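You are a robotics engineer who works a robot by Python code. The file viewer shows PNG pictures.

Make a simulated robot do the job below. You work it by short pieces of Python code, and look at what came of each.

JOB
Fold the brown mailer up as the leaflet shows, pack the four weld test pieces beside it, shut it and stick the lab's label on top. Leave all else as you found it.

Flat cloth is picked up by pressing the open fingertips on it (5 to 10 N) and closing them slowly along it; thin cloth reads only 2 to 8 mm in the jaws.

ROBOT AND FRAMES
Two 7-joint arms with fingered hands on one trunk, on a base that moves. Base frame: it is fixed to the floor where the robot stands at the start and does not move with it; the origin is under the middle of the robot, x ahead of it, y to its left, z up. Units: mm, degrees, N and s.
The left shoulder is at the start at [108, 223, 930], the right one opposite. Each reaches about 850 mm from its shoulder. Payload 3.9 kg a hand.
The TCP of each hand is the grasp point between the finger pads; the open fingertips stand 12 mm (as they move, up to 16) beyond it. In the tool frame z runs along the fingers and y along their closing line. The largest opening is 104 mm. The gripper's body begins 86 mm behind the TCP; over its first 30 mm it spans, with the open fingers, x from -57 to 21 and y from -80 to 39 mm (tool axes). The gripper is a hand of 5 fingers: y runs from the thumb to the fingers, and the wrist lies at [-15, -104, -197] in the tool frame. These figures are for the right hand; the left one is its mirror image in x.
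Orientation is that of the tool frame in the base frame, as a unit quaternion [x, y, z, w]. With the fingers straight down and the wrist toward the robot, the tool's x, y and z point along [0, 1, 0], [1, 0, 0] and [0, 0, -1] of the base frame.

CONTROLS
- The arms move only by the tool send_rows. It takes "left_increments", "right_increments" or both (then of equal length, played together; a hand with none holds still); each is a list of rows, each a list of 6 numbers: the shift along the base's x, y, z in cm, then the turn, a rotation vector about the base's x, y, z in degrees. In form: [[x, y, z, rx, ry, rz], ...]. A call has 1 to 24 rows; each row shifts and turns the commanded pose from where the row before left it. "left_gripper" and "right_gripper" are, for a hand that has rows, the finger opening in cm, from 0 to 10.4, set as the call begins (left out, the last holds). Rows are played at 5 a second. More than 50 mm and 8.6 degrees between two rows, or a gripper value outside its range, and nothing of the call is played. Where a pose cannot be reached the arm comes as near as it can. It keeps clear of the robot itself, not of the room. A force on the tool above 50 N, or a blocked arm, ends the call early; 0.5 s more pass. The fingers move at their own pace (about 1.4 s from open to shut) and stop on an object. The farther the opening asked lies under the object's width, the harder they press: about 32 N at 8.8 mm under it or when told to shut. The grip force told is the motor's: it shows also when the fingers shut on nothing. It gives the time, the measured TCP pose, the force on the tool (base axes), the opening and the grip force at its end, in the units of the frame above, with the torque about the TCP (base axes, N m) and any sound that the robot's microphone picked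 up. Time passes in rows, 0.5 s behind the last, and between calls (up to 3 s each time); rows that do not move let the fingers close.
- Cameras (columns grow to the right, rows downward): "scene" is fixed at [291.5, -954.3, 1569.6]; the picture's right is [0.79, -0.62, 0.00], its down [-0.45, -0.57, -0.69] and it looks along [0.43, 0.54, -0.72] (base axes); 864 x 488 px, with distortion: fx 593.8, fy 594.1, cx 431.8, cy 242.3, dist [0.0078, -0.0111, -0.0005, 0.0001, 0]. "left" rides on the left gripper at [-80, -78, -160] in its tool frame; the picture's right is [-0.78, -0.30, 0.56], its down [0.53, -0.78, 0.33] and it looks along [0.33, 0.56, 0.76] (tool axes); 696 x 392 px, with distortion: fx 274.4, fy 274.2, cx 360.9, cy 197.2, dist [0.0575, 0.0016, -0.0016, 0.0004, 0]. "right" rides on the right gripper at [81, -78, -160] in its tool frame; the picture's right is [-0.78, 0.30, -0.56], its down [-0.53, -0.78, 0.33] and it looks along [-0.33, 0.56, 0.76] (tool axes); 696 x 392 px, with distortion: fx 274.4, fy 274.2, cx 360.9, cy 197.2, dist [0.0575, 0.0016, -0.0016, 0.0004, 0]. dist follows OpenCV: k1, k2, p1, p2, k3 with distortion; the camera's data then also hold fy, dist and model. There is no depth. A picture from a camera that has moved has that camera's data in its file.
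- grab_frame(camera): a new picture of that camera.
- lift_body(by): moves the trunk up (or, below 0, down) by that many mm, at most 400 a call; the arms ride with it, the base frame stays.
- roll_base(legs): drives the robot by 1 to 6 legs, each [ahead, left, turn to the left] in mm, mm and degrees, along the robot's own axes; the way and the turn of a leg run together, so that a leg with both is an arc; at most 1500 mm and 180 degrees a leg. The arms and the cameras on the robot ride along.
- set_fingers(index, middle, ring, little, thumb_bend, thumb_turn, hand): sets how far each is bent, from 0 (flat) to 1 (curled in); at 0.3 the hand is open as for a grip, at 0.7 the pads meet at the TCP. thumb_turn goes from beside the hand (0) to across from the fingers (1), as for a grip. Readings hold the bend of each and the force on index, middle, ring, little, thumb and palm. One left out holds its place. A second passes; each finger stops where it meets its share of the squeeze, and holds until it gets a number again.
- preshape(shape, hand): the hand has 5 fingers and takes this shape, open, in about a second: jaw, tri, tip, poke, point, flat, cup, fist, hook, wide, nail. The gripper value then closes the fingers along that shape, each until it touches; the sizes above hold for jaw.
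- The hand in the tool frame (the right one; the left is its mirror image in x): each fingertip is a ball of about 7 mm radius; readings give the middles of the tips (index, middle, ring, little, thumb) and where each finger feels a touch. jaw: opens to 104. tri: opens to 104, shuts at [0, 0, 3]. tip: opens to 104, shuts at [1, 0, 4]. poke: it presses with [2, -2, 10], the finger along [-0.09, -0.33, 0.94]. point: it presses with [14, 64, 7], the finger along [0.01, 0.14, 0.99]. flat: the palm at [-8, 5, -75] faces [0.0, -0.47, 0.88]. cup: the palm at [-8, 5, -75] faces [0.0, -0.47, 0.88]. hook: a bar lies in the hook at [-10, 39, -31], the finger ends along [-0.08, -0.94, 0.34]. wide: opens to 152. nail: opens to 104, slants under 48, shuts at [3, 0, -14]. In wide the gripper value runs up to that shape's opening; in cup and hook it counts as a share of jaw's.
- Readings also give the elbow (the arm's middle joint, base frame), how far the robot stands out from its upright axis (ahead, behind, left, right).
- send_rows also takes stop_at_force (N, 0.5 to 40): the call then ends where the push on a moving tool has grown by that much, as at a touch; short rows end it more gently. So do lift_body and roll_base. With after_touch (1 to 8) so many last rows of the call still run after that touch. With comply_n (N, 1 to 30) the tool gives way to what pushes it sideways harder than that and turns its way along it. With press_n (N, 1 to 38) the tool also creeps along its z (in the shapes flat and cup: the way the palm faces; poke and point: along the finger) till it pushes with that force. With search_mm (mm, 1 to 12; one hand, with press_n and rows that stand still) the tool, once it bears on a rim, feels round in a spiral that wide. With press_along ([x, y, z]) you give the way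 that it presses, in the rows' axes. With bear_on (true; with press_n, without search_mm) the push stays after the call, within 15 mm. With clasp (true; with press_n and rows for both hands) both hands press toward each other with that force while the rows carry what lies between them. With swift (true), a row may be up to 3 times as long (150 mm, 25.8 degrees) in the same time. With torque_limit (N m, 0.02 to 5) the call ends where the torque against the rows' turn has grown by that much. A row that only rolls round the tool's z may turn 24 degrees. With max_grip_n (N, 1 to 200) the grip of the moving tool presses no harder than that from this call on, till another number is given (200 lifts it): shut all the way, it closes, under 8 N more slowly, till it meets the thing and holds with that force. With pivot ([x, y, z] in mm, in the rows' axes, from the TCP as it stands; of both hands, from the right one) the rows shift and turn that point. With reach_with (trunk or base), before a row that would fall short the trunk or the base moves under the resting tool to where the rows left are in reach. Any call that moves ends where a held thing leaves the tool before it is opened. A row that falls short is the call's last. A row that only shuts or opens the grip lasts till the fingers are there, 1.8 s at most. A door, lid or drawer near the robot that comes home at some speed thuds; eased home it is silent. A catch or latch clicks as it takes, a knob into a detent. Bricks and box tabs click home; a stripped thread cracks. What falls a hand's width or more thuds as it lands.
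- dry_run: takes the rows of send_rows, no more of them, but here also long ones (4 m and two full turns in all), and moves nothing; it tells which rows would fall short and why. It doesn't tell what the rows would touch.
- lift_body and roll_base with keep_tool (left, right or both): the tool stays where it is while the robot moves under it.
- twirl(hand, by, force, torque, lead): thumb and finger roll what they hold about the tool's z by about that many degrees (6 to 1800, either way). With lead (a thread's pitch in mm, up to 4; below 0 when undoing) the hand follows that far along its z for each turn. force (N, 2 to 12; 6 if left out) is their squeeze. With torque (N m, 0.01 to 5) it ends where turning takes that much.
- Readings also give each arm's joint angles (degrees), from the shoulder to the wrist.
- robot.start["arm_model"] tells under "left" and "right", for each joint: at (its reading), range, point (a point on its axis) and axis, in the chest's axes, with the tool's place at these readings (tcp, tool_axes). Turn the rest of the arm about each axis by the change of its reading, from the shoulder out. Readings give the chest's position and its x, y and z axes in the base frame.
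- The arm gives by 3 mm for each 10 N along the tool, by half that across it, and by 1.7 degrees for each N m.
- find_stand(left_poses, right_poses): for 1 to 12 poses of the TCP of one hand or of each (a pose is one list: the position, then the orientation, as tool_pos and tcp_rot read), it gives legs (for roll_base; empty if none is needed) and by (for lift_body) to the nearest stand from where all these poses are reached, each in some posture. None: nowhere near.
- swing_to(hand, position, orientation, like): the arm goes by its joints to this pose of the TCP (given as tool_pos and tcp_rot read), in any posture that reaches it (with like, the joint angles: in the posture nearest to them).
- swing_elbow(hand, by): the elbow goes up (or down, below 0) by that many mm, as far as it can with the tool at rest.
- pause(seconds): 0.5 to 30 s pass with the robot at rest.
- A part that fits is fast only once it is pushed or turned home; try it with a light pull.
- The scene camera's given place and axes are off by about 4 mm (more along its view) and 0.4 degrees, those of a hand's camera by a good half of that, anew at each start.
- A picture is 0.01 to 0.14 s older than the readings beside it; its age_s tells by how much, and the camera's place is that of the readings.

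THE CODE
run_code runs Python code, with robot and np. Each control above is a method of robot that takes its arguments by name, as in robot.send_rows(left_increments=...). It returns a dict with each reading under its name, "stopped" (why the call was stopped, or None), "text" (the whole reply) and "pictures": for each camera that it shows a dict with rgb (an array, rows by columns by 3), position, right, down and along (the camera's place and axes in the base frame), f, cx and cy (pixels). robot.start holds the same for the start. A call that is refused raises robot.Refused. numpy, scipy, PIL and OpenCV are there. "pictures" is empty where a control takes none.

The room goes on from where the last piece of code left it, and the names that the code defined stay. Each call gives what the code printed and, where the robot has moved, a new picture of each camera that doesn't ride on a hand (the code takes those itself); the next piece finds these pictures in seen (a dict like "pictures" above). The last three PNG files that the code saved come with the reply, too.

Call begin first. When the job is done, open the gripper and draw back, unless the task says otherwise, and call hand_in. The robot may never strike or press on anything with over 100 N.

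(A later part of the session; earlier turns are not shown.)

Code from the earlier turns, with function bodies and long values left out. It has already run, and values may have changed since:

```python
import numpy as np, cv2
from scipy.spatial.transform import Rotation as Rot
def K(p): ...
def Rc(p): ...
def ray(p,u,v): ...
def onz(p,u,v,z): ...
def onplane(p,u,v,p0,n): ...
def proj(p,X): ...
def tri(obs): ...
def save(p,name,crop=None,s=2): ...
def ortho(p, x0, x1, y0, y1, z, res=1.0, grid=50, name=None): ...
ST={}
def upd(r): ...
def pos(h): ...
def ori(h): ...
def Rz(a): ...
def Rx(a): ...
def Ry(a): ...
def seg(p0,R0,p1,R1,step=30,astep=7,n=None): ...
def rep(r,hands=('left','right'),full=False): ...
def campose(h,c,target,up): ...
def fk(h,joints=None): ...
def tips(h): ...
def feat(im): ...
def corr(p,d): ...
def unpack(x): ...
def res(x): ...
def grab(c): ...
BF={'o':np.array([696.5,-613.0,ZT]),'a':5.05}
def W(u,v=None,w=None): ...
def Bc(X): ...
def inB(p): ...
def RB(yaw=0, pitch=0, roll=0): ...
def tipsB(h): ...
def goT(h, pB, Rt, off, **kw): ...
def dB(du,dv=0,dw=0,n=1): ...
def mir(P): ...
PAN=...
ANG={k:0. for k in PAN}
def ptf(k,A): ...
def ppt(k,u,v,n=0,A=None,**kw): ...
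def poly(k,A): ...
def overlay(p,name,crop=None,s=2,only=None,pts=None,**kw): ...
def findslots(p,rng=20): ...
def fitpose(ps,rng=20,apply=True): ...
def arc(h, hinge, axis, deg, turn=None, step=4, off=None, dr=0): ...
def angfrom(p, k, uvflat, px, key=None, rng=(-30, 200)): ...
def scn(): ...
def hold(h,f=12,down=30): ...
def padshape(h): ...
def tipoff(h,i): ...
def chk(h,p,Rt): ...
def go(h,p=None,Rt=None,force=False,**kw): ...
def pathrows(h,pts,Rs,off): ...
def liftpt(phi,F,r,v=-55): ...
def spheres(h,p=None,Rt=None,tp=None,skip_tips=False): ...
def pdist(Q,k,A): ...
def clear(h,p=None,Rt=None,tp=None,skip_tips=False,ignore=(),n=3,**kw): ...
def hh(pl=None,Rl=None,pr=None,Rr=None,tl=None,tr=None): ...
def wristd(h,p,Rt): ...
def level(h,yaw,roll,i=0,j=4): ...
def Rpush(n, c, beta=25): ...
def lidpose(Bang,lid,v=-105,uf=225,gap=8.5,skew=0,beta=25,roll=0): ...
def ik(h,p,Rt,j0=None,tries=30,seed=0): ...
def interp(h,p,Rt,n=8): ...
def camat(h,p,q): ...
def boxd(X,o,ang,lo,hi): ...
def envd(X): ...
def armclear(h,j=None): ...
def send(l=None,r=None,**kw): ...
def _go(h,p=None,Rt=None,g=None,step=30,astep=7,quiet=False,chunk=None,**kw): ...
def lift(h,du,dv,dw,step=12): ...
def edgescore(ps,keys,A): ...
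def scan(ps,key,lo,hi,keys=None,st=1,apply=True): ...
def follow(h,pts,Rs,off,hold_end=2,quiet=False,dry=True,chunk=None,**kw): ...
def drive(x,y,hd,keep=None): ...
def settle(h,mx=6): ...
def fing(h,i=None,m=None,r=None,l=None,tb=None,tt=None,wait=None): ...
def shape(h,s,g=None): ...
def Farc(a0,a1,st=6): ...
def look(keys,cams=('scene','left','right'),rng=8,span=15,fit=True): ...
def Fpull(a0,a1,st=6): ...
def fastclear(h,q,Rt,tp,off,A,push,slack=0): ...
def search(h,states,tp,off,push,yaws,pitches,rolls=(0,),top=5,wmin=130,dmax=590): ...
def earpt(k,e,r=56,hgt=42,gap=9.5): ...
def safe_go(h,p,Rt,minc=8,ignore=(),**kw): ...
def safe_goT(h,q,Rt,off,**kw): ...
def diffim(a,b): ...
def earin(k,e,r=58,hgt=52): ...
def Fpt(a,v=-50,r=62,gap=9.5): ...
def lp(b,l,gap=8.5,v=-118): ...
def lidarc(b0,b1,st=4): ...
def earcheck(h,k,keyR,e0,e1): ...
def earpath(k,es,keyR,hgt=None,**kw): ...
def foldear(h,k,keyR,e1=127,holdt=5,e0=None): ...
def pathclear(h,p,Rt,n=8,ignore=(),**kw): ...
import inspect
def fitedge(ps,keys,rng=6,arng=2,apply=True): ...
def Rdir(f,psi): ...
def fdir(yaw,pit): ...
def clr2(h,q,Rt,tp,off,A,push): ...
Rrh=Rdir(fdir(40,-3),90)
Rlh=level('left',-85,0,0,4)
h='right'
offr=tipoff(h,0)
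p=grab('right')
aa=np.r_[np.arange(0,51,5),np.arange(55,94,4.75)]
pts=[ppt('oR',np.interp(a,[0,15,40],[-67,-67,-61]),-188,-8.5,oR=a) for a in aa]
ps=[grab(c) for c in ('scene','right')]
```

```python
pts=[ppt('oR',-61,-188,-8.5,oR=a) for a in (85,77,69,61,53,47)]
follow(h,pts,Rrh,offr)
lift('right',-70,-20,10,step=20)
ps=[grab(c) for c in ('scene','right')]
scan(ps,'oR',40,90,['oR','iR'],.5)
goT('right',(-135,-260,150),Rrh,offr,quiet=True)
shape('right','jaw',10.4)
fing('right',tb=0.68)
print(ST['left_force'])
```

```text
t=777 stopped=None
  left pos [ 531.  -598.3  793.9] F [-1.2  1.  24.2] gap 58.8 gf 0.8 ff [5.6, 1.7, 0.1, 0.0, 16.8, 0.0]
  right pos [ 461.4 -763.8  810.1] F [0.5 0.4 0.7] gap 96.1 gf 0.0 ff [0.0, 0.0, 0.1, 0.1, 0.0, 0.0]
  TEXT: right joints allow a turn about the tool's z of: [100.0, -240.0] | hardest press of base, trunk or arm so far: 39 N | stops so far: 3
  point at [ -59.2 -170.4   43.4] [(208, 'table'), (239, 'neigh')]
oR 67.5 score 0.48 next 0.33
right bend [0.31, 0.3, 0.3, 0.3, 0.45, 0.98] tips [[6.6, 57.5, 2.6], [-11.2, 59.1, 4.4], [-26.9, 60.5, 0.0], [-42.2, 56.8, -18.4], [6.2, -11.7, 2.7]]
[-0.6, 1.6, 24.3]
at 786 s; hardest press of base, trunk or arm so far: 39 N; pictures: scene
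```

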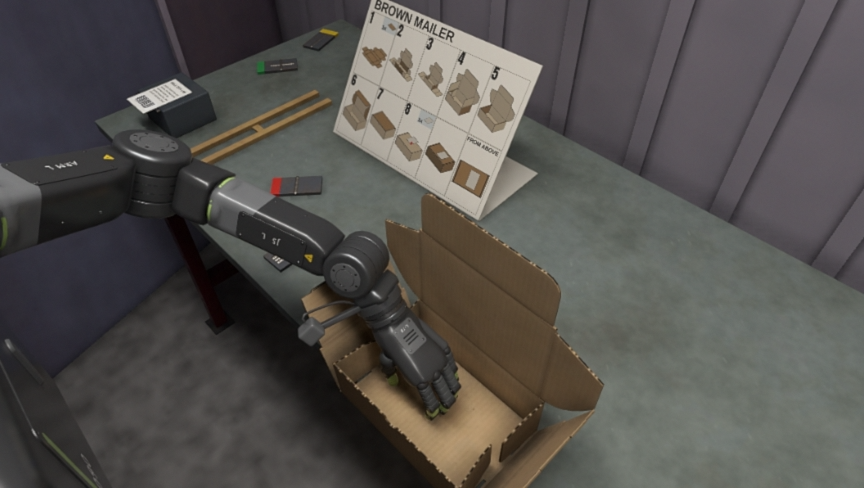

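```python
def rollplan(h,U=-2,verbose=True,o0=None):
    S='R' if h=='right' else 'L'; s=-1 if h=='right' else 1; yaw=-90*s
    tp=np.array(ST[h+'_fingertips']); off=tp[1]
    o0=ANG['o'+S] if o0 is None else o0
    st=[(o0-12,0,52,62),(o0,0,52,62),(78,0,52,62),(88,5,52,62),(90,20,52,60),(90,35,52,57),(90,50,50,54),(90,65,48,50),(90,80,46,45),(90,90,45,41)]
    out=[]
    for o,ph,r,pit in st:
        A=dict(ANG,**{'o'+S:o,'b'+S:ph/2,'i'+S:ph/2}); q=ppt('i'+S,U,s*(211+r),-8.5,A); out.append((q,RB(yaw,pit,0),A,ph))
    # phase 2: thumb on the outer wall
    d=tp[1]-tp[4]
    for pit,wT in [(36,48),(30,46),(24,44),(18,41),(12,38),(7,36)]:
        Rt=RB(yaw,pit,0); q=np.array([0,s*131.5,wT])+Rz(-BF['a']).apply(Rt.apply(d)); q[0]=U
        phs=np.arange(80,181); e=[]
        for ph in phs:
            A=dict(ANG,**{'o'+S:90,'b'+S:ph/2,'i'+S:ph/2}); a=ppt('i'+S,U,s*211,0,A); n=ppt('i'+S,U,s*211,-1,A)-a; e.append(abs((q-a)@n-8.5))
        ph=phs[np.argmin(e)]; A=dict(ANG,**{'o'+S:90,'b'+S:ph/2,'i'+S:ph/2}); out.append((q,Rt,A,ph))
    if verbose:
        for q,Rt,A,ph in out:
            p=W(q)-Rt.apply(off); th=Bc(p+Rt.apply(tp[4]))
            X,rad,nm=spheres(h,p,Rt,tp,True); Q=Bc(X); c=sorted((round(float((pdist(Q,k,A)-rad).min())),k,nm[int(np.argmin(pdist(Q,k,A)-rad))]) for k in PAN)[:2]
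            print(ph,q.round(),'thumb',th.round(),c,'wrist',Bc(p+Rt.apply([15*s,-104,-197])).round(),wristd(h,p,Rt),hh(**({'pr':p,'Rr':Rt} if s<0 else {'pl':p,'Rl':Rt}))[0])
    return out,off
plan,offm=rollplan('right')
for i in (0,5,9,15):
    q,Rt,A,ph=plan[i]; p=W(q)-Rt.apply(offm); s=ik('right',p,Rt,ST['right_joint angles'],tries=6)
    print(i,chk('right',p,Rt)[:100],[(x[0],x[2],armclear('right',x[1])) for x in s[:3]])
```

```text
0 [  -2. -209.  112.] thumb [ -19. -244.   50.] [(12, 'iR', 'mid'), (60, 'bR', 'mid')] wrist [   2. -464.   63.] 630 189
0 [  -2. -184.  128.] thumb [ -19. -219.   66.] [(16, 'iR', 'mid'), (57, 'bR', 'mid')] wrist [   2. -439.   78.] 609 171
0 [  -2. -160.  137.] thumb [ -19. -195.   75.] [(18, 'iR', 'mid'), (45, 'wR', 'mid')] wrist [   2. -415.   87.] 594 154
5 [  -2. -132.  142.] thumb [ -19. -166.   80.] [(19, 'iR', 'mid'), (41, 'wR', 'pip')] wrist [   2. -386.   92.] 579 133
20 [  -2. -112.  141.] thumb [ -19. -149.   81.] [(18, 'iR', 'mid'), (41, 'wR', 'prox')] wrist [   2. -368.  101.] 568 116
35 [ -2. -98. 137.] thumb [ -19. -138.   78.] [(17, 'iR', 'mid'), (37, 'wR', 'mcp')] wrist [   2. -356.  110.] 558 101
50 [ -2. -87. 127.] thumb [ -19. -130.   71.] [(15, 'iR', 'mid'), (35, 'bR', 'mid')] wrist [   2. -346.  114.] 553 88
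65 [ -2. -79. 116.] thumb [ -19. -126.   63.] [(12, 'iR', 'mid'), (28, 'bR', 'pip')] wrist [   2. -338.  121.] 546 77
80 [ -2. -75. 104.] thumb [ -19. -126.   55.] [(9, 'iR', 'mid'), (20, 'bR', 'pip')] wrist [   2. -332.  131.] 539 66
90 [ -2. -73.  96.] thumb [ -19. -128.   51.] [(7, 'iR', 'mid'), (16, 'bR', 'pip')] wrist [   2. -328.  141.] 532 60
99 [ -2. -73.  88.] thumb [ -19. -131.   48.] [(5, 'iR', 'mid'), (12, 'bR', 'pip')] wrist [   2. -324.  155.] 523 56
108 [ -2. -69.  80.] thumb [ -19. -131.   46.] [(5, 'iR', 'mid'), (12, 'bR', 'pip')] wrist [   2. -311.  173.] 510 49
116 [ -2. -66.  71.] thumb [ -19. -132.   44.] [(4, 'iR', 'mid'), (13, 'bR', 'pip')] wrist [   2. -297.  189.] 499 41
123 [ -2. -64.  61.] thumb [ -19. -131.   41.] [(4, 'iR', 'mid'), (14, 'bR', 'prox')] wrist [   2. -281.  202.] 488 35
130 [ -2. -62.  51.] thumb [ -19. -132.   38.] [(4, 'iR', 'mid'), (13, 'bR', 'prox')] wrist [   2. -263.  214.] 479 31
134 [ -2. -61.  43.] thumb [ -19. -132.   36.] [(3, 'iR', 'mid'), (15, 'bR', 'prox')] wrist [   2. -247.  223.] 472 30
0 every row is in reach
right fingertips at the last pose, as now bent (base frame): [[549.0, -843.0,  [(0, array([ 373., -996., 1025.]), [(4, 'table'), (20, 'neigh')]), (0, array([ 378., -997., 1032.]), [(11, 'table'), (20, 'neigh')]), (0, array([ 373., -996., 1025.]), [(4, 'table'), (20, 'neigh')])]
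5 every row is in reach
right fingertips at the last pose, as now bent (base frame): [[536.0, -731.0,  [(36, array([  354., -1059.,  1073.]), [(55, 'table'), (130, 'neigh')]), (30, array([  384., -1049.,  1108.]), [(53, 'table'), (127, 'neigh')]), (25, array([  296., -1017.,   975.]), [(57, 'table'), (129, 'neigh')])]
9 every row is in reach
right fingertips at the last pose, as now bent (base frame): [[535.0, -707.0,  [(50, array([  360., -1067.,  1097.]), [(83, 'table'), (162, 'neigh')]), (30, array([  384., -1058.,  1128.]), [(88, 'table'), (163, 'neigh')]), (7, array([  407., -1040.,  1155.]), [(90, 'table'), (170, 'neigh')])]
15 every row is in reach
right fingertips at the last pose, as now bent (base frame): [[534.0, -695.0,  [(45, array([  378., -1067.,  1138.]), [(164, 'table'), (242, 'neigh')]), (32, array([  393., -1059.,  1167.]), [(173, 'table'), (260, 'neigh')]), (0, array([ 449., -703., 1218.]), [(170, 'table'), (277, 'neigh')])]
at 786 s; hardest press of base, trunk or arm so far: 39 N; pictures: scene
```

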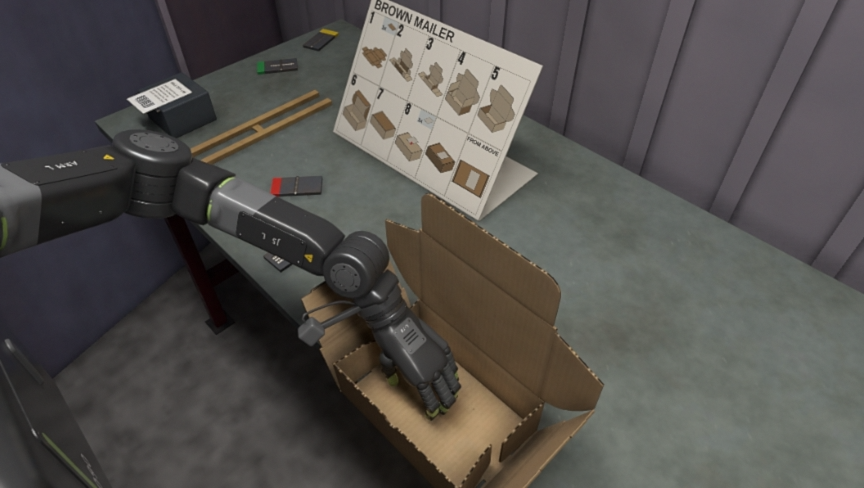

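```python
src=inspect.getsource(rollplan).replace("st=[(o0-12,0,52,62),(o0,0,52,62),(78,0,52,62),(88,5,52,62),(90,20,52,60),(90,35,52,57),(90,50,50,54),(90,65,48,50),(90,80,46,45),(90,90,45,41)]",
 "st=[(o0-8,0,58,36),(o0,0,58,36),(78,0,56,38),(88,5,54,40),(90,20,52,42),(90,35,50,43),(90,50,48,44),(90,65,45,44),(90,80,43,43),(90,90,42,40)]")
exec(src)
plan,offm=rollplan('right')
for i in (0,5,9,15):
    q,Rt,A,ph=plan[i]; p=W(q)-Rt.apply(offm); s=ik('right',p,Rt,ST['right_joint angles'],tries=6)
    print(i,chk('right',p,Rt)[:22],[(x[0],x[2],armclear('right',x[1])) for x in s[:3]])
```

```text
0 [  -2. -204.  123.] thumb [ -19. -263.   83.] [(4, 'iR', 'mid'), (65, 'wR', 'mid')] wrist [   2. -455.  190.] 560 188
0 [  -2. -187.  133.] thumb [ -19. -245.   93.] [(7, 'iR', 'mid'), (54, 'wR', 'mid')] wrist [   2. -437.  200.] 547 175
0 [  -2. -161.  141.] thumb [ -19. -218.   98.] [(12, 'iR', 'mid'), (44, 'wR', 'mid')] wrist [   2. -414.  199.] 536 157
5 [  -2. -131.  144.] thumb [ -19. -187.  100.] [(17, 'iR', 'mid'), (41, 'wR', 'pip')] wrist [   2. -386.  193.] 527 134
20 [  -2. -112.  141.] thumb [ -19. -166.   95.] [(19, 'iR', 'mid'), (40, 'wR', 'mcp')] wrist [   2. -368.  182.] 525 116
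35 [ -2. -99. 135.] thumb [ -19. -152.   88.] [(19, 'iR', 'mid'), (37, 'wR', 'mcp')] wrist [   2. -356.  171.] 526 102
50 [ -2. -89. 126.] thumb [ -19. -141.   78.] [(17, 'iR', 'mid'), (36, 'wR', 'mcp')] wrist [   2. -346.  158.] 529 89
65 [ -2. -82. 115.] thumb [ -19. -134.   67.] [(13, 'iR', 'mid'), (30, 'bR', 'mid')] wrist [   2. -339.  147.] 532 79
80 [ -2. -78. 104.] thumb [ -19. -131.   57.] [(10, 'iR', 'mid'), (21, 'bR', 'pip')] wrist [   2. -334.  140.] 535 68
90 [ -2. -76.  96.] thumb [ -19. -131.   52.] [(7, 'iR', 'mid'), (16, 'bR', 'pip')] wrist [   2. -330.  145.] 530 62
99 [ -2. -73.  88.] thumb [ -19. -131.   48.] [(5, 'iR', 'mid'), (12, 'bR', 'pip')] wrist [   2. -324.  155.] 523 56
108 [ -2. -69.  80.] thumb [ -19. -131.   46.] [(5, 'iR', 'mid'), (12, 'bR', 'pip')] wrist [   2. -311.  173.] 510 49
116 [ -2. -66.  71.] thumb [ -19. -132.   44.] [(4, 'iR', 'mid'), (13, 'bR', 'pip')] wrist [   2. -297.  189.] 499 41
123 [ -2. -64.  61.] thumb [ -19. -131.   41.] [(4, 'iR', 'mid'), (14, 'bR', 'prox')] wrist [   2. -281.  202.] 488 35
130 [ -2. -62.  51.] thumb [ -19. -132.   38.] [(4, 'iR', 'mid'), (13, 'bR', 'prox')] wrist [   2. -263.  214.] 479 31
134 [ -2. -61.  43.] thumb [ -19. -132.   36.] [(3, 'iR', 'mid'), (15, 'bR', 'prox')] wrist [   2. -247.  223.] 472 30
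0 every row is in reach
 [(36, array([  341., -1098.,  1135.]), [(98, 'neigh'), (139, 'table')]), (36, array([  344., -1097.,  1139.]), [(93, 'neigh'), (134, 'table')]), (14, array([  297., -1040.,   994.]), [(94, 'neigh'), (138, 'table')])]
5 every row is in reach
 [(48, array([  348., -1085.,  1113.]), [(116, 'table'), (152, 'neigh')]), (31, array([  370., -1077.,  1145.]), [(117, 'table'), (153, 'neigh')]), (22, array([ 282., -994.,  952.]), [(115, 'table'), (157, 'neigh')])]
9 every row is in reach
 [(49, array([  360., -1069.,  1101.]), [(88, 'table'), (161, 'neigh')]), (30, array([  382., -1060.,  1130.]), [(88, 'table'), (168, 'neigh')]), (7, array([  413., -1035.,  1166.]), [(92, 'table'), (166, 'neigh')])]
15 every row is in reach
 [(45, array([  378., -1067.,  1138.]), [(164, 'table'), (242, 'neigh')]), (32, array([  393., -1059.,  1167.]), [(173, 'table'), (260, 'neigh')]), (0, array([ 449., -703., 1218.]), [(170, 'table'), (277, 'neigh')])]
at 786 s; hardest press of base, trunk or arm so far: 39 N; pictures: scene
```

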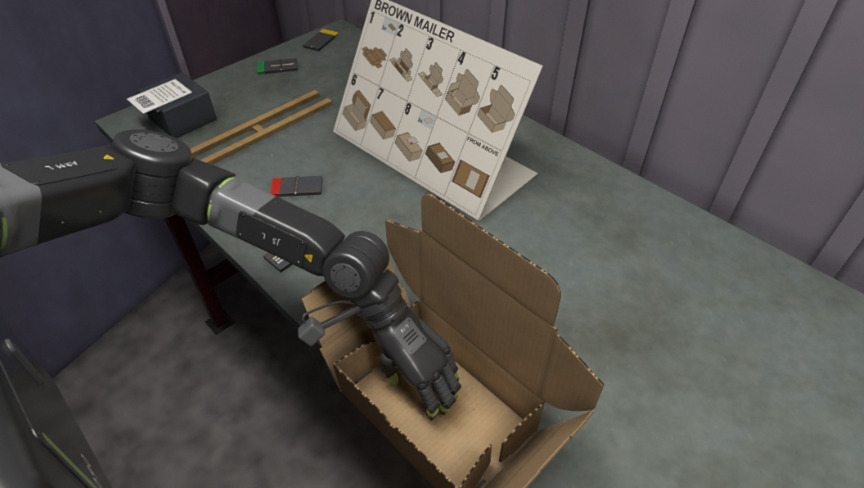

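```python
h='right'
q0,R0,_,_=plan[0]
safe_goT(h,(-130,-225,150),R0,offm)
print(ST['right_joint angles'],ST['right_elbow'],armclear(h))
safe_goT(h,q0+[-100,-8,0],R0,offm,minc=4)
safe_goT(h,q0+[0,-8,0],R0,offm,minc=4,step=20)
print(ST['right_joint angles'],ST['right_elbow'],armclear(h))
def dense(pl,n=2):
    from scipy.spatial.transform import Slerp
    pts=[];Rs=[]
    for a,b in zip(pl[:-1],pl[1:]):
        sl=Slerp([0,1],Rot.concatenate([a[1],b[1]]))
        for t in np.arange(1,n+1)/n: pts.append(a[0]*(1-t)+b[0]*t); Rs.append(sl(t))
    return pts,Rs
pts,Rs=dense(plan[0:7],2)
r=follow(h,pts,Rs,offm,stop_at_force=8)
ANG.update(plan[6][2])
ps=[grab(c) for c in ('scene','right')]
overlay(ps[0],'o.png',(330,260,680,488),3.5); overlay(ps[1],'l.png',(0,0,696,392),2);
```

```text
[66.0, 82.7, -103.4, 91.4, -12.6, 72.0, 54.4] [235.6, -1161.0, 1186.7] [(117, 'neigh'), (175, 'table')]
[69.9, 59.7, -105.0, 62.2, -7.4, 80.1, 57.2] [347.9, -1101.1, 1142.1] [(92, 'neigh'), (138, 'table')]
t=804 stopped=None
  left pos [ 530.5 -599.   794.2] F [-1.2  2.1 25.5] gap 58.9 gf 0.6 ff [6.6, 1.8, 0.0, 0.0, 17.0, 0.0]
  right pos [ 544.8 -768.3  869.1] F [ 0.1 -2.1  1.3] gap 55.1 gf 0.9 ff [0.1, 2.5, 0.0, 0.1, 0.0, 0.0]
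  TEXT: right joints allow a turn about the tool's z of: [240.0, -360.0] | hardest press of base, trunk or arm so far: 39 N | stops so far: 3
  point at [ -4.6 -90.2 125.9] [(105, 'table'), (157, 'neigh')]
at 804 s; hardest press of base, trunk or arm so far: 39 N; pictures: scene, o.png, l.png
```

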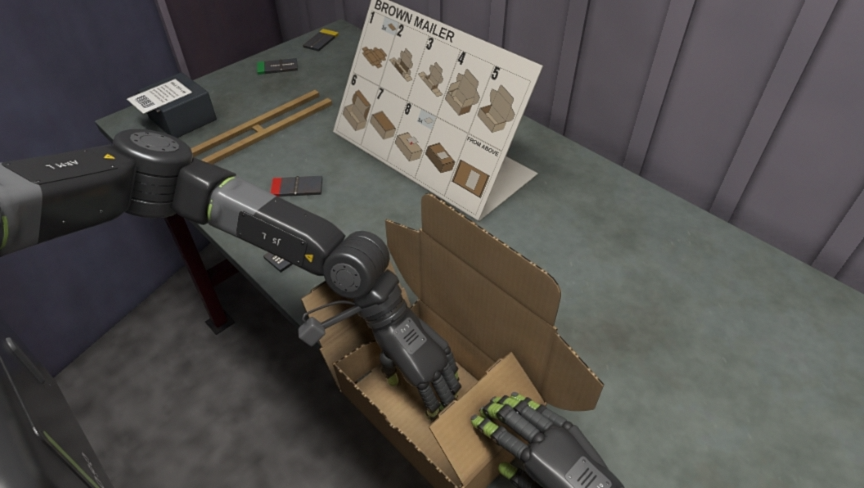

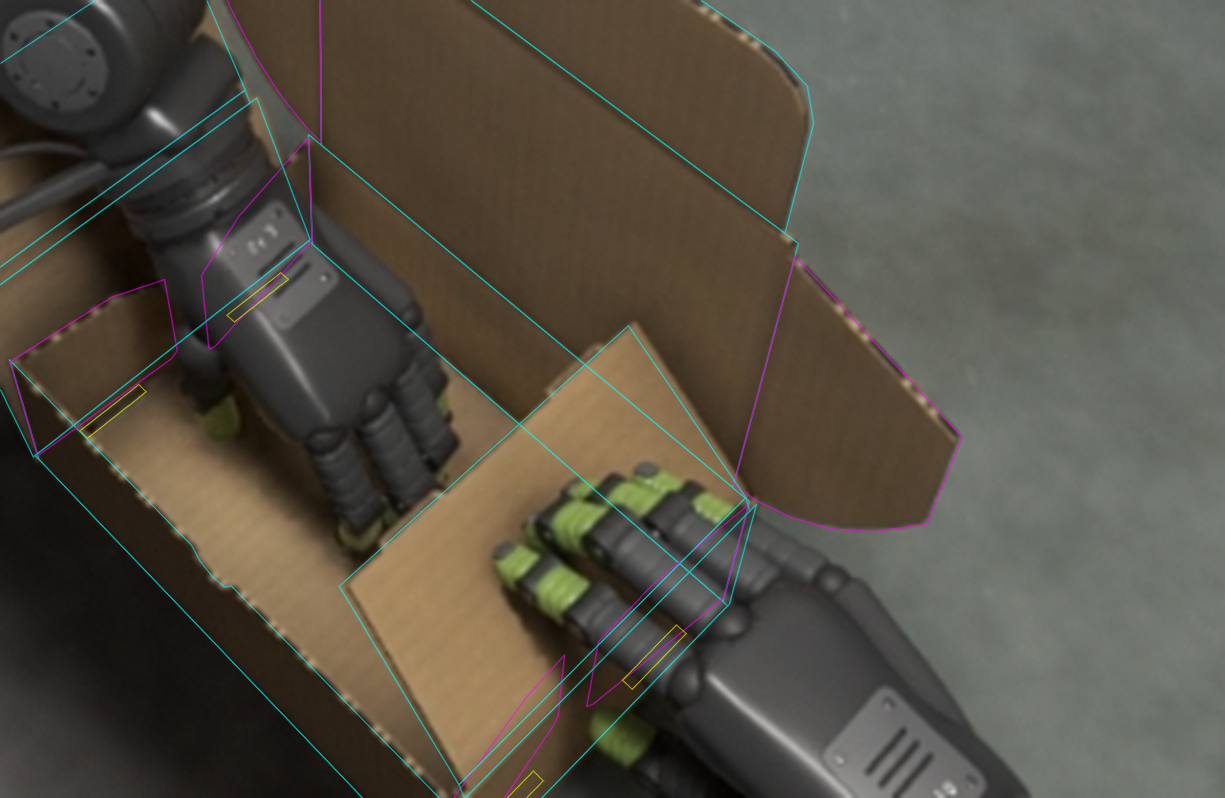

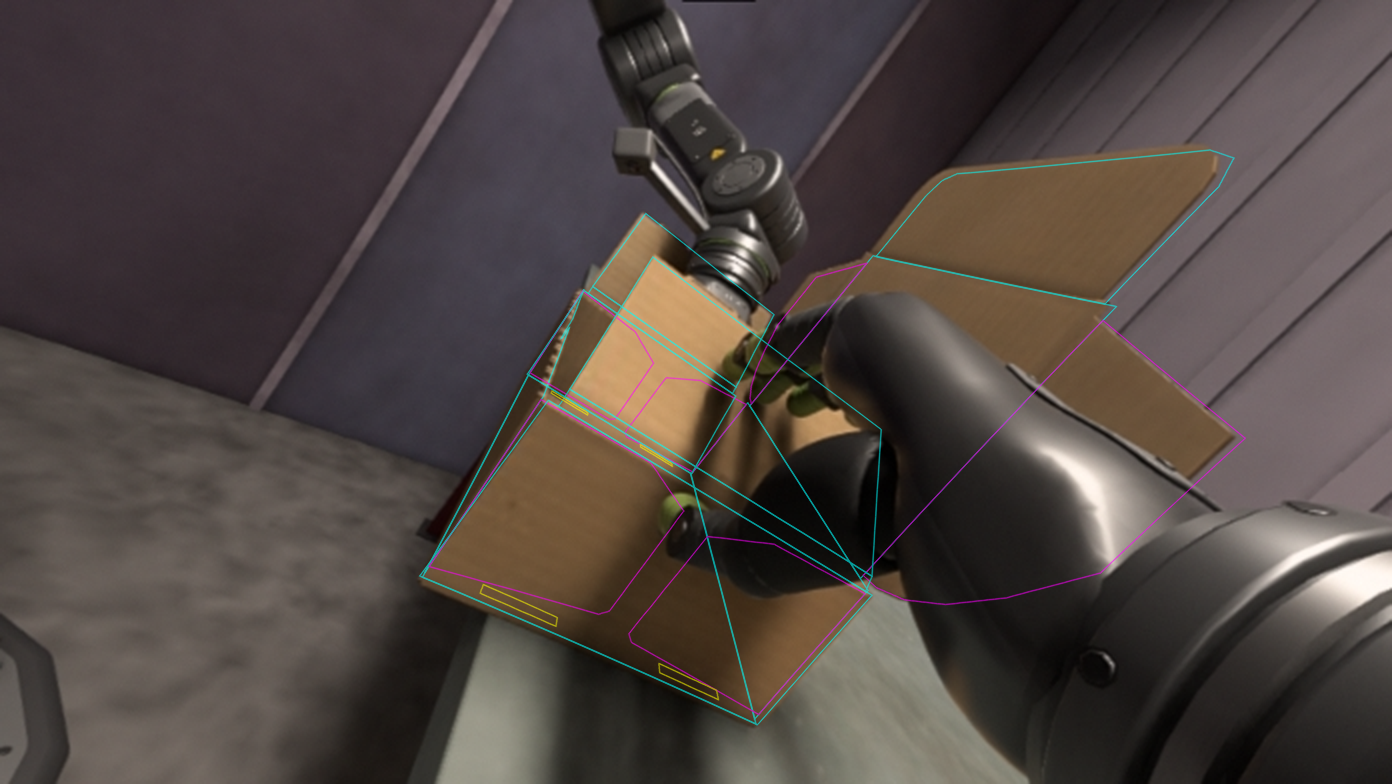

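```python
pts,Rs=dense(plan[6:13],2)
r=follow(h,pts,Rs,offm,stop_at_force=7)
ANG.update(plan[12][2]); print(tipsB(h))
ps=[grab(c) for c in ('scene','right','left')]
overlay(ps[0],'o.png',(330,260,680,488),3.5); overlay(ps[1],'l.png',(0,0,696,392),2); save(ps[2],'r.png')
```

```text
t=806 stopped=stopped in row 5 (right hand): the force on the tool changed by as much as was asked; the commanded pose now lies on the row's line, as far along as the tool got
  left pos [ 530.4 -599.   794.2] F [-0.5  1.4 25.5] gap 58.9 gf 0.4 ff [6.1, 1.6, 0.1, 0.0, 17.4, 0.0]
  right pos [ 548.2 -757.7  848.5] F [-0.2 -4.   4.4] gap 54.3 gf 3.2 ff [0.9, 1.4, 0.0, 0.0, 3.9, 0.0]
  TEXT: right joints allow a turn about the tool's z of: [240.0, -360.0] | hardest press of base, trunk or arm so far: 39 N | stops so far: 3 | stopped in row 5 (right hand): the force on the tool changed by as much as was asked; the commanded pose now lies on the row's line, as far along as the tool got
[[ -18.2  -80.2  105. ]
 [  -0.3  -77.7  105.9]
 [  15.4  -81.   108.5]
 [  30.6  -96.2  119.6]
 [ -18.1 -131.8   58.6]]
at 806 s; hardest press of base, trunk or arm so far: 39 N; pictures: scene, o.png, l.png, r.png
```

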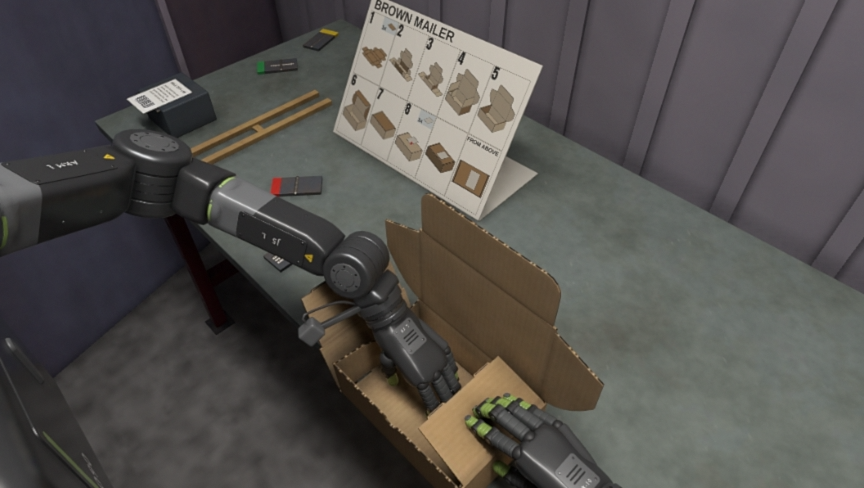

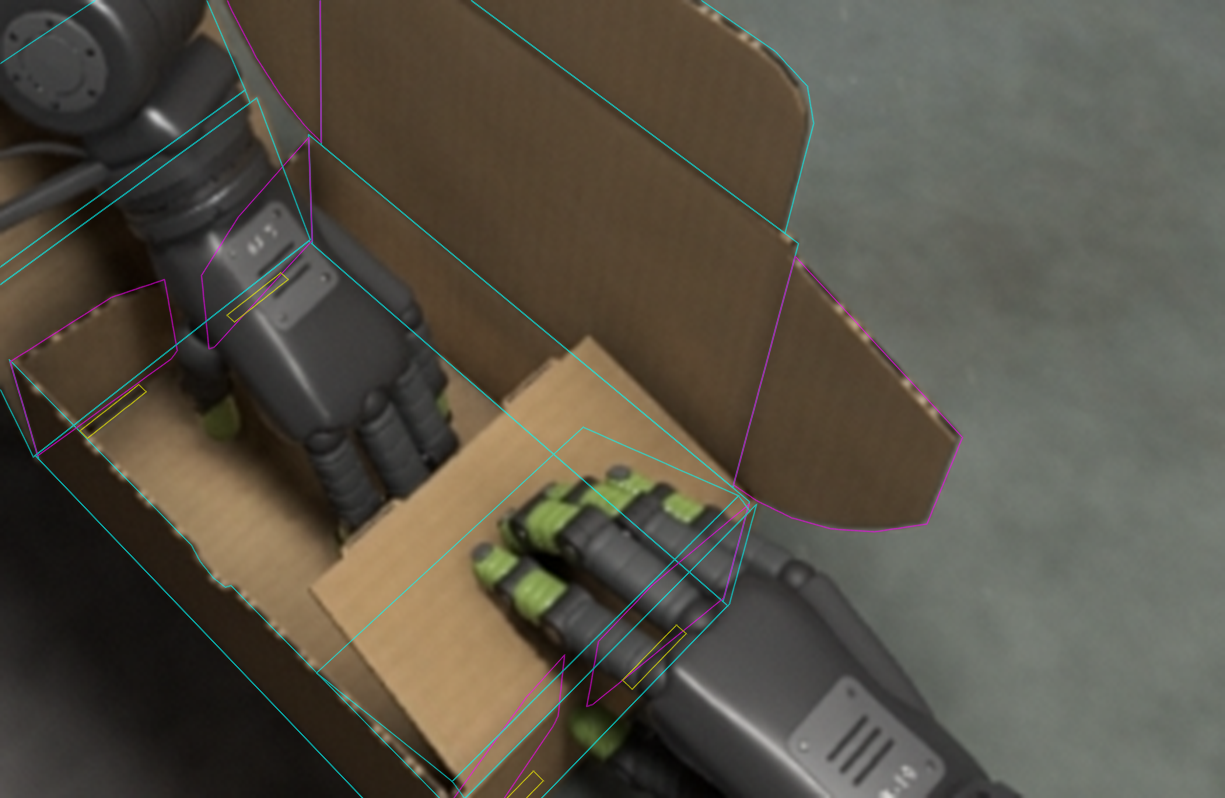

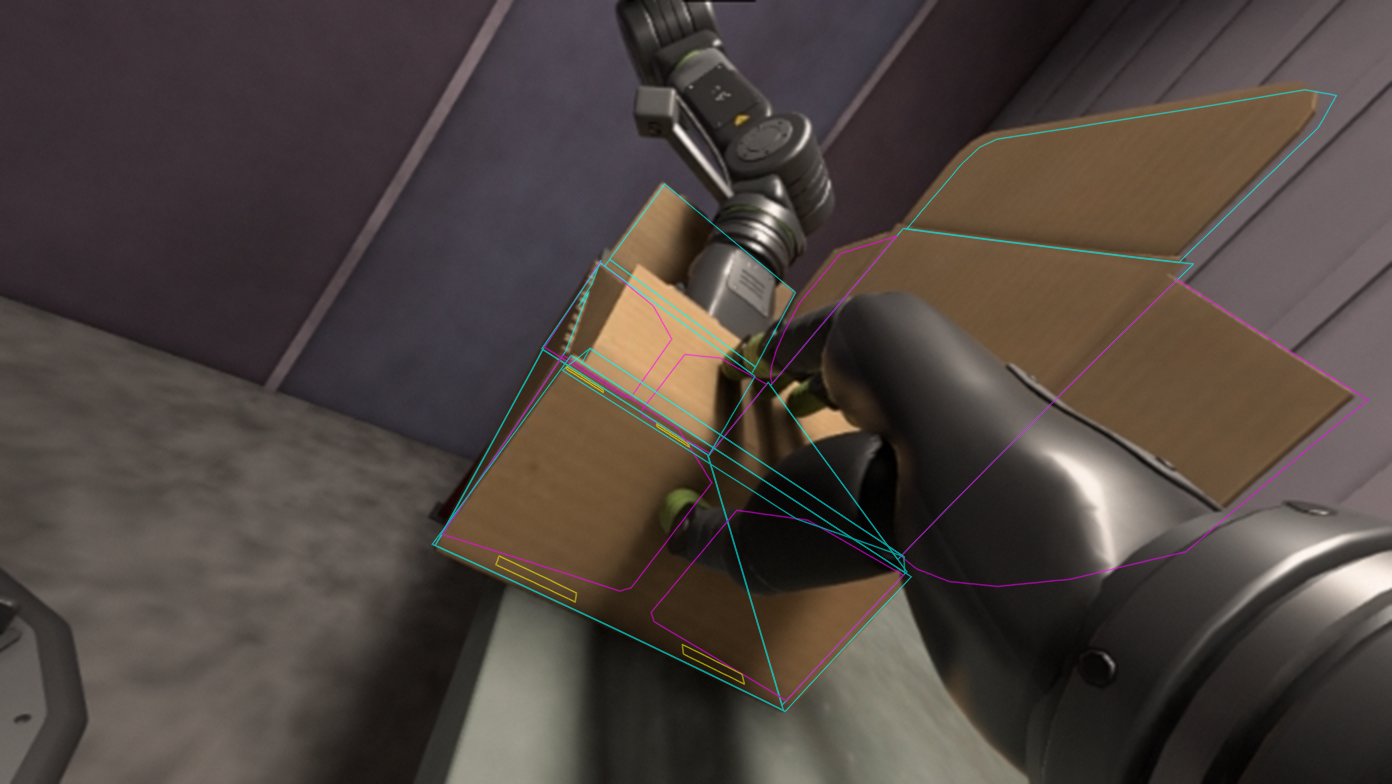

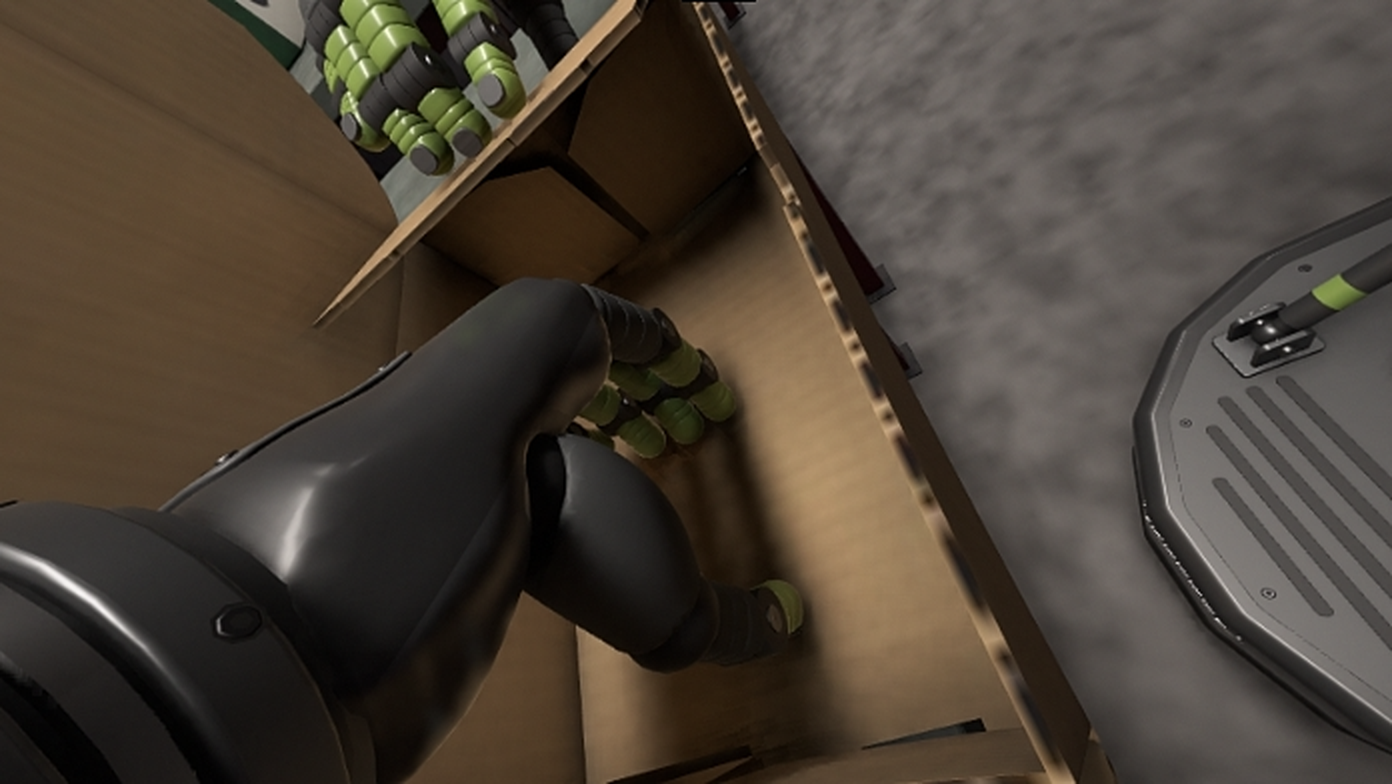

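```python
pts,Rs=dense(plan[8:13],2); pts=[q+[0,-2,0] for q in pts]
r=follow(h,pts,Rs,offm,stop_at_force=8)
print(tipsB(h))
ps=[grab(c) for c in ('scene','right','left')]
overlay(ps[0],'o.png',(330,260,680,488),3.5); overlay(ps[1],'l.png',(0,0,696,392),2); overlay(ps[2],'r.png',(0,0,696,392),2);
```

```text
t=808 stopped=None
  left pos [ 530.4 -599.   794.2] F [-1.6  0.8 25.2] gap 58.9 gf 0.5 ff [6.7, 1.8, 0.0, 0.0, 17.1, 0.0]
  right pos [ 545.8 -753.4  832.9] F [ 0.6 -3.4  3.5] gap 54.8 gf 2.5 ff [0.4, 1.5, 0.0, 0.0, 3.6, 0.0]
  TEXT: right joints allow a turn about the tool's z of: [210.0, -360.0] | hardest press of base, trunk or arm so far: 39 N | stops so far: 3
  point at [ -1.9 -65.5  72.1] [(135, 'table'), (213, 'neigh')]
[[ -19.2  -67.6   72.6]
 [  -2.1  -66.    72.7]
 [  13.9  -66.1   76.6]
 [  29.2  -77.    91.8]
 [ -17.9 -131.1   44.1]]
at 809 s; hardest press of base, trunk or arm so far: 39 N; pictures: scene, o.png, l.png, r.png
```

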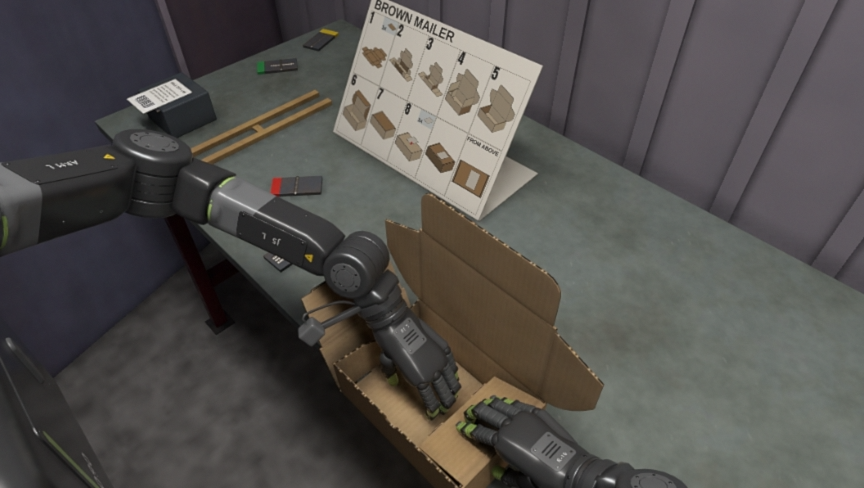

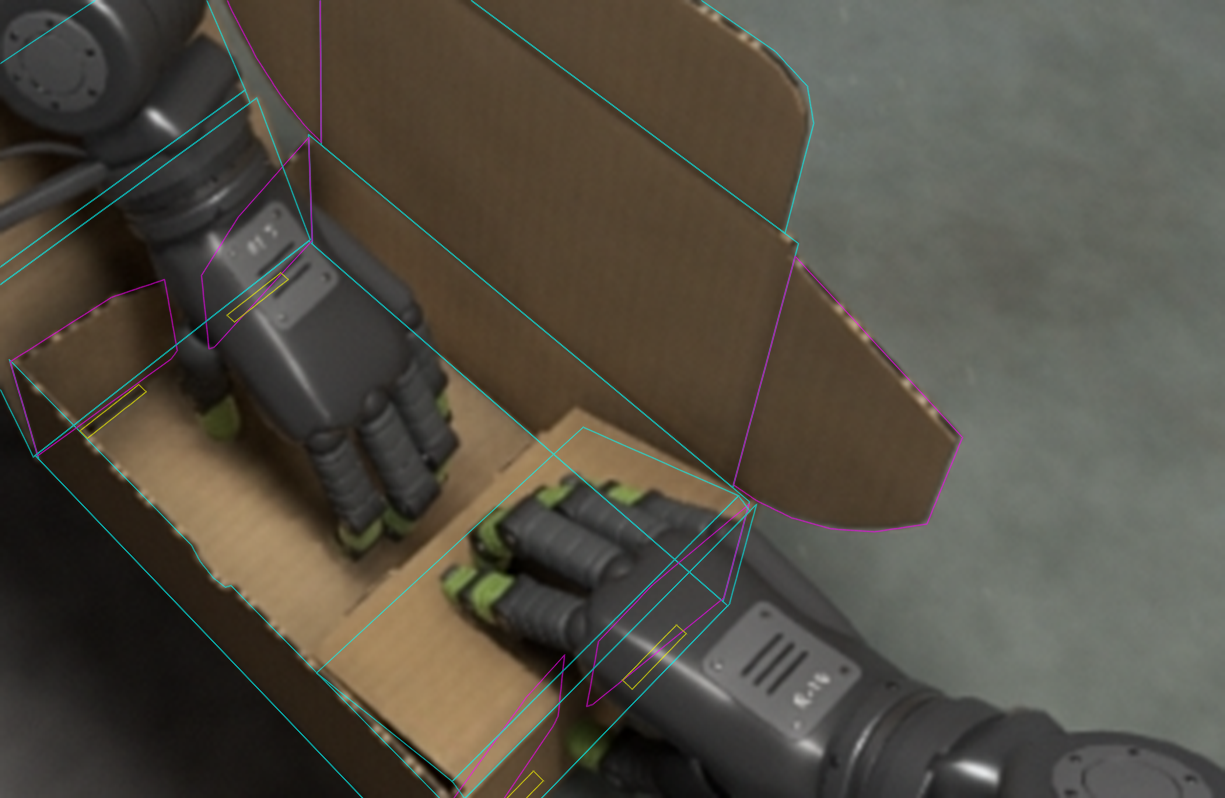

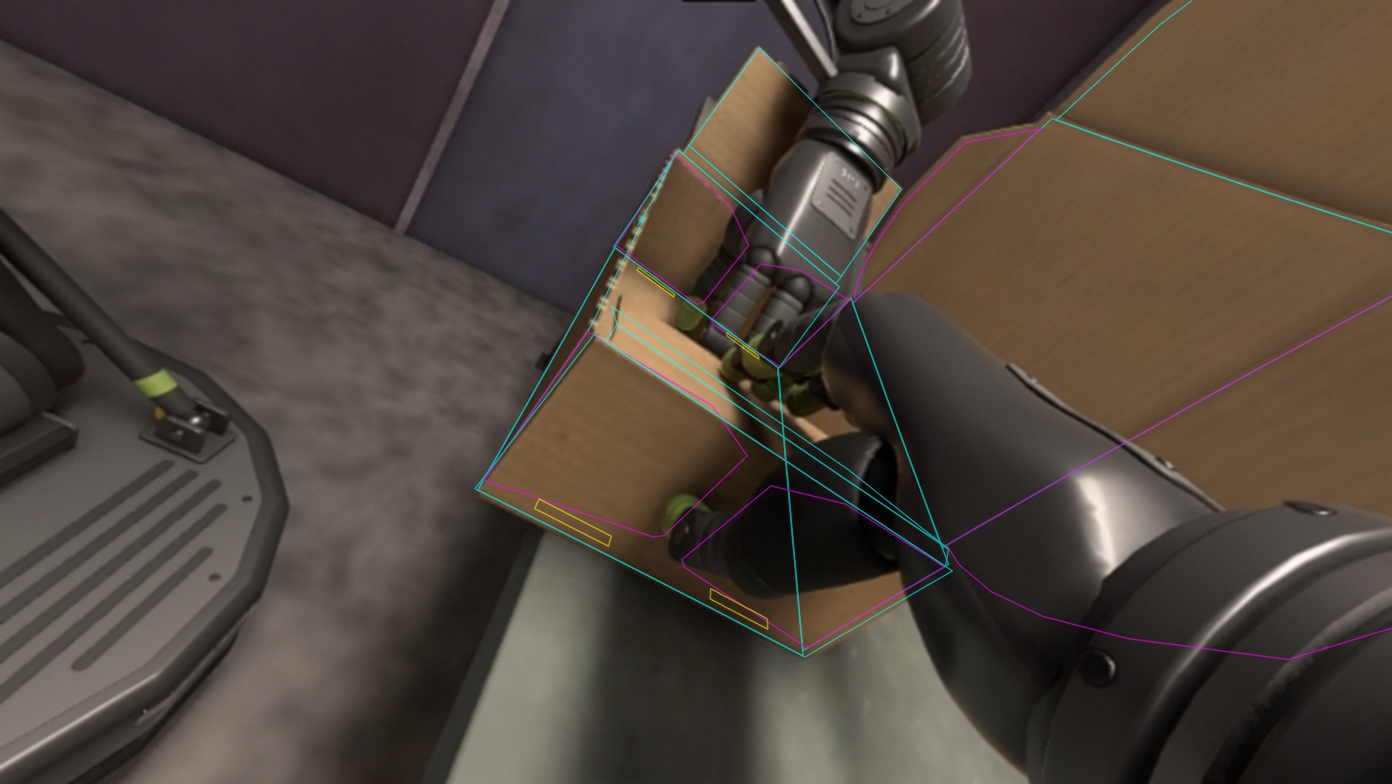

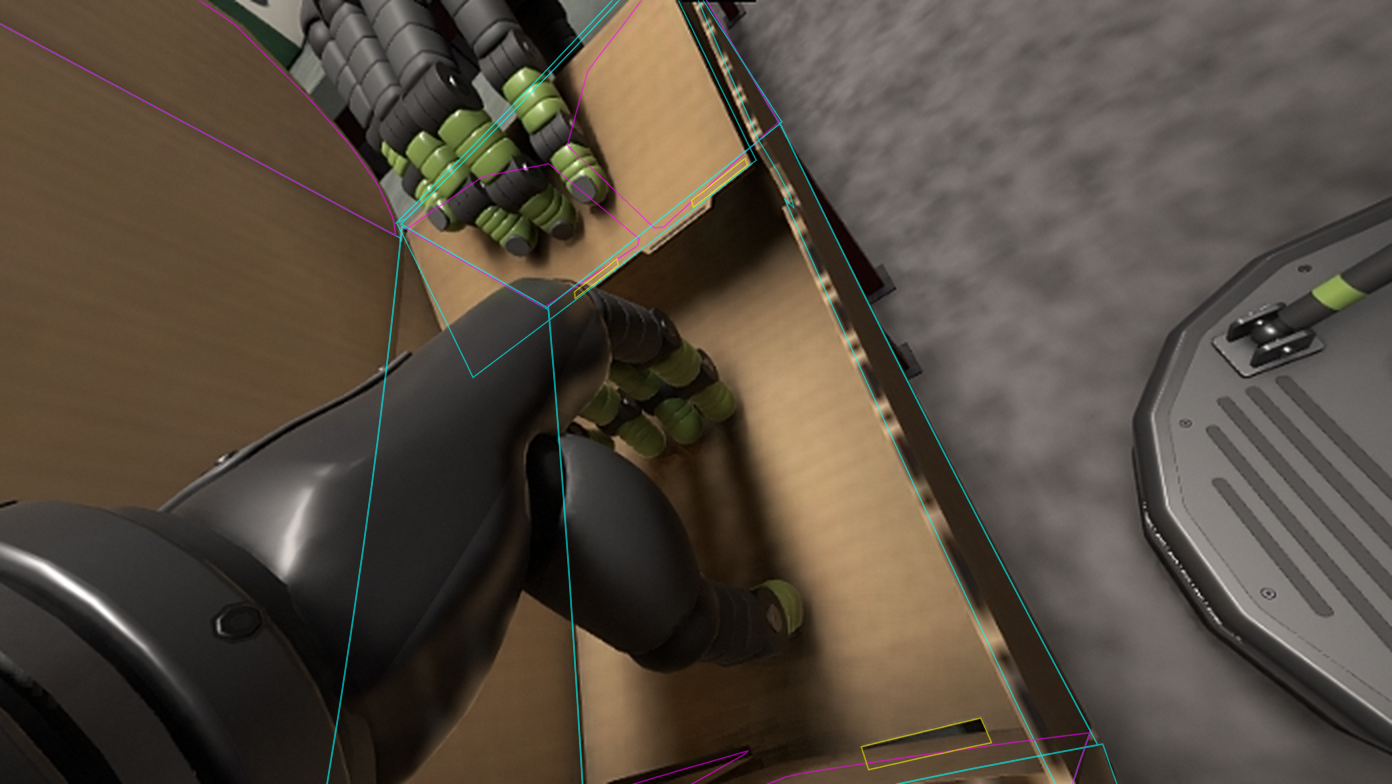

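```python
pts,Rs=dense(plan[12:16],2); pts=[q+[0,-2,0] for q in pts]
r=follow(h,pts,Rs,offm,stop_at_force=8)
print(tipsB(h))
if not r['stopped']:
    r=upd(robot.set_fingers(hand=h,index=.48,middle=.48,ring=.48,little=.48)); rep(r); print(tipsB(h))
ps=[grab(c) for c in ('scene','right','left')]
save(ps[0],'o.png',(330,260,680,488),3.5); save(ps[1],'l.png'); save(ps[2],'r.png')
```

```text
t=810 stopped=None
  left pos [ 530.4 -598.9  794.2] F [ 0.3  2.  24.8] gap 58.8 gf 0.6 ff [6.6, 1.9, 0.0, 0.0, 17.1, 0.0]
  right pos [ 546.2 -753.5  821.2] F [-0.6 -1.3  3.8] gap 53.7 gf 2.0 ff [0.6, 1.4, 0.1, 0.1, 1.8, 0.0]
  TEXT: right joints allow a turn about the tool's z of: [40.0, -270.0] | hardest press of base, trunk or arm so far: 39 N | stops so far: 3
  point at [ -1.9 -62.1  43.1] [(170, 'table'), (269, 'neigh')]
[[ -19.2  -64.    44. ]
 [  -2.1  -62.4   43.7]
 [  13.8  -61.2   47.6]
 [  29.1  -67.    65.5]
 [ -15.8 -131.5   35.8]]
t=811 stopped=None
  left pos [ 530.4 -598.7  794.2] F [-0.8  0.3 24.8] gap 59.1 gf 0.8 ff [5.9, 1.9, 0.0, 0.0, 17.5, 0.0]
  right pos [ 545.8 -753.4  820.9] F [-0.3  0.9  1.2] gap 53.3 gf 2.6 ff [0.0, 0.0, 2.9, 0.0, 2.3, 0.0]
  TEXT: hardest press of base, trunk or arm so far: 39 N | stops so far: 3
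[[ -19.5  -63.9   44.2]
 [  -2.8  -79.6   40. ]
 [  13.5  -87.    42.5]
 [  29.3  -83.9   56.9]
 [ -16.1 -131.1   35.2]]
at 812 s; hardest press of base, trunk or arm so far: 39 N; pictures: scene, o.png, l.png, r.png
```

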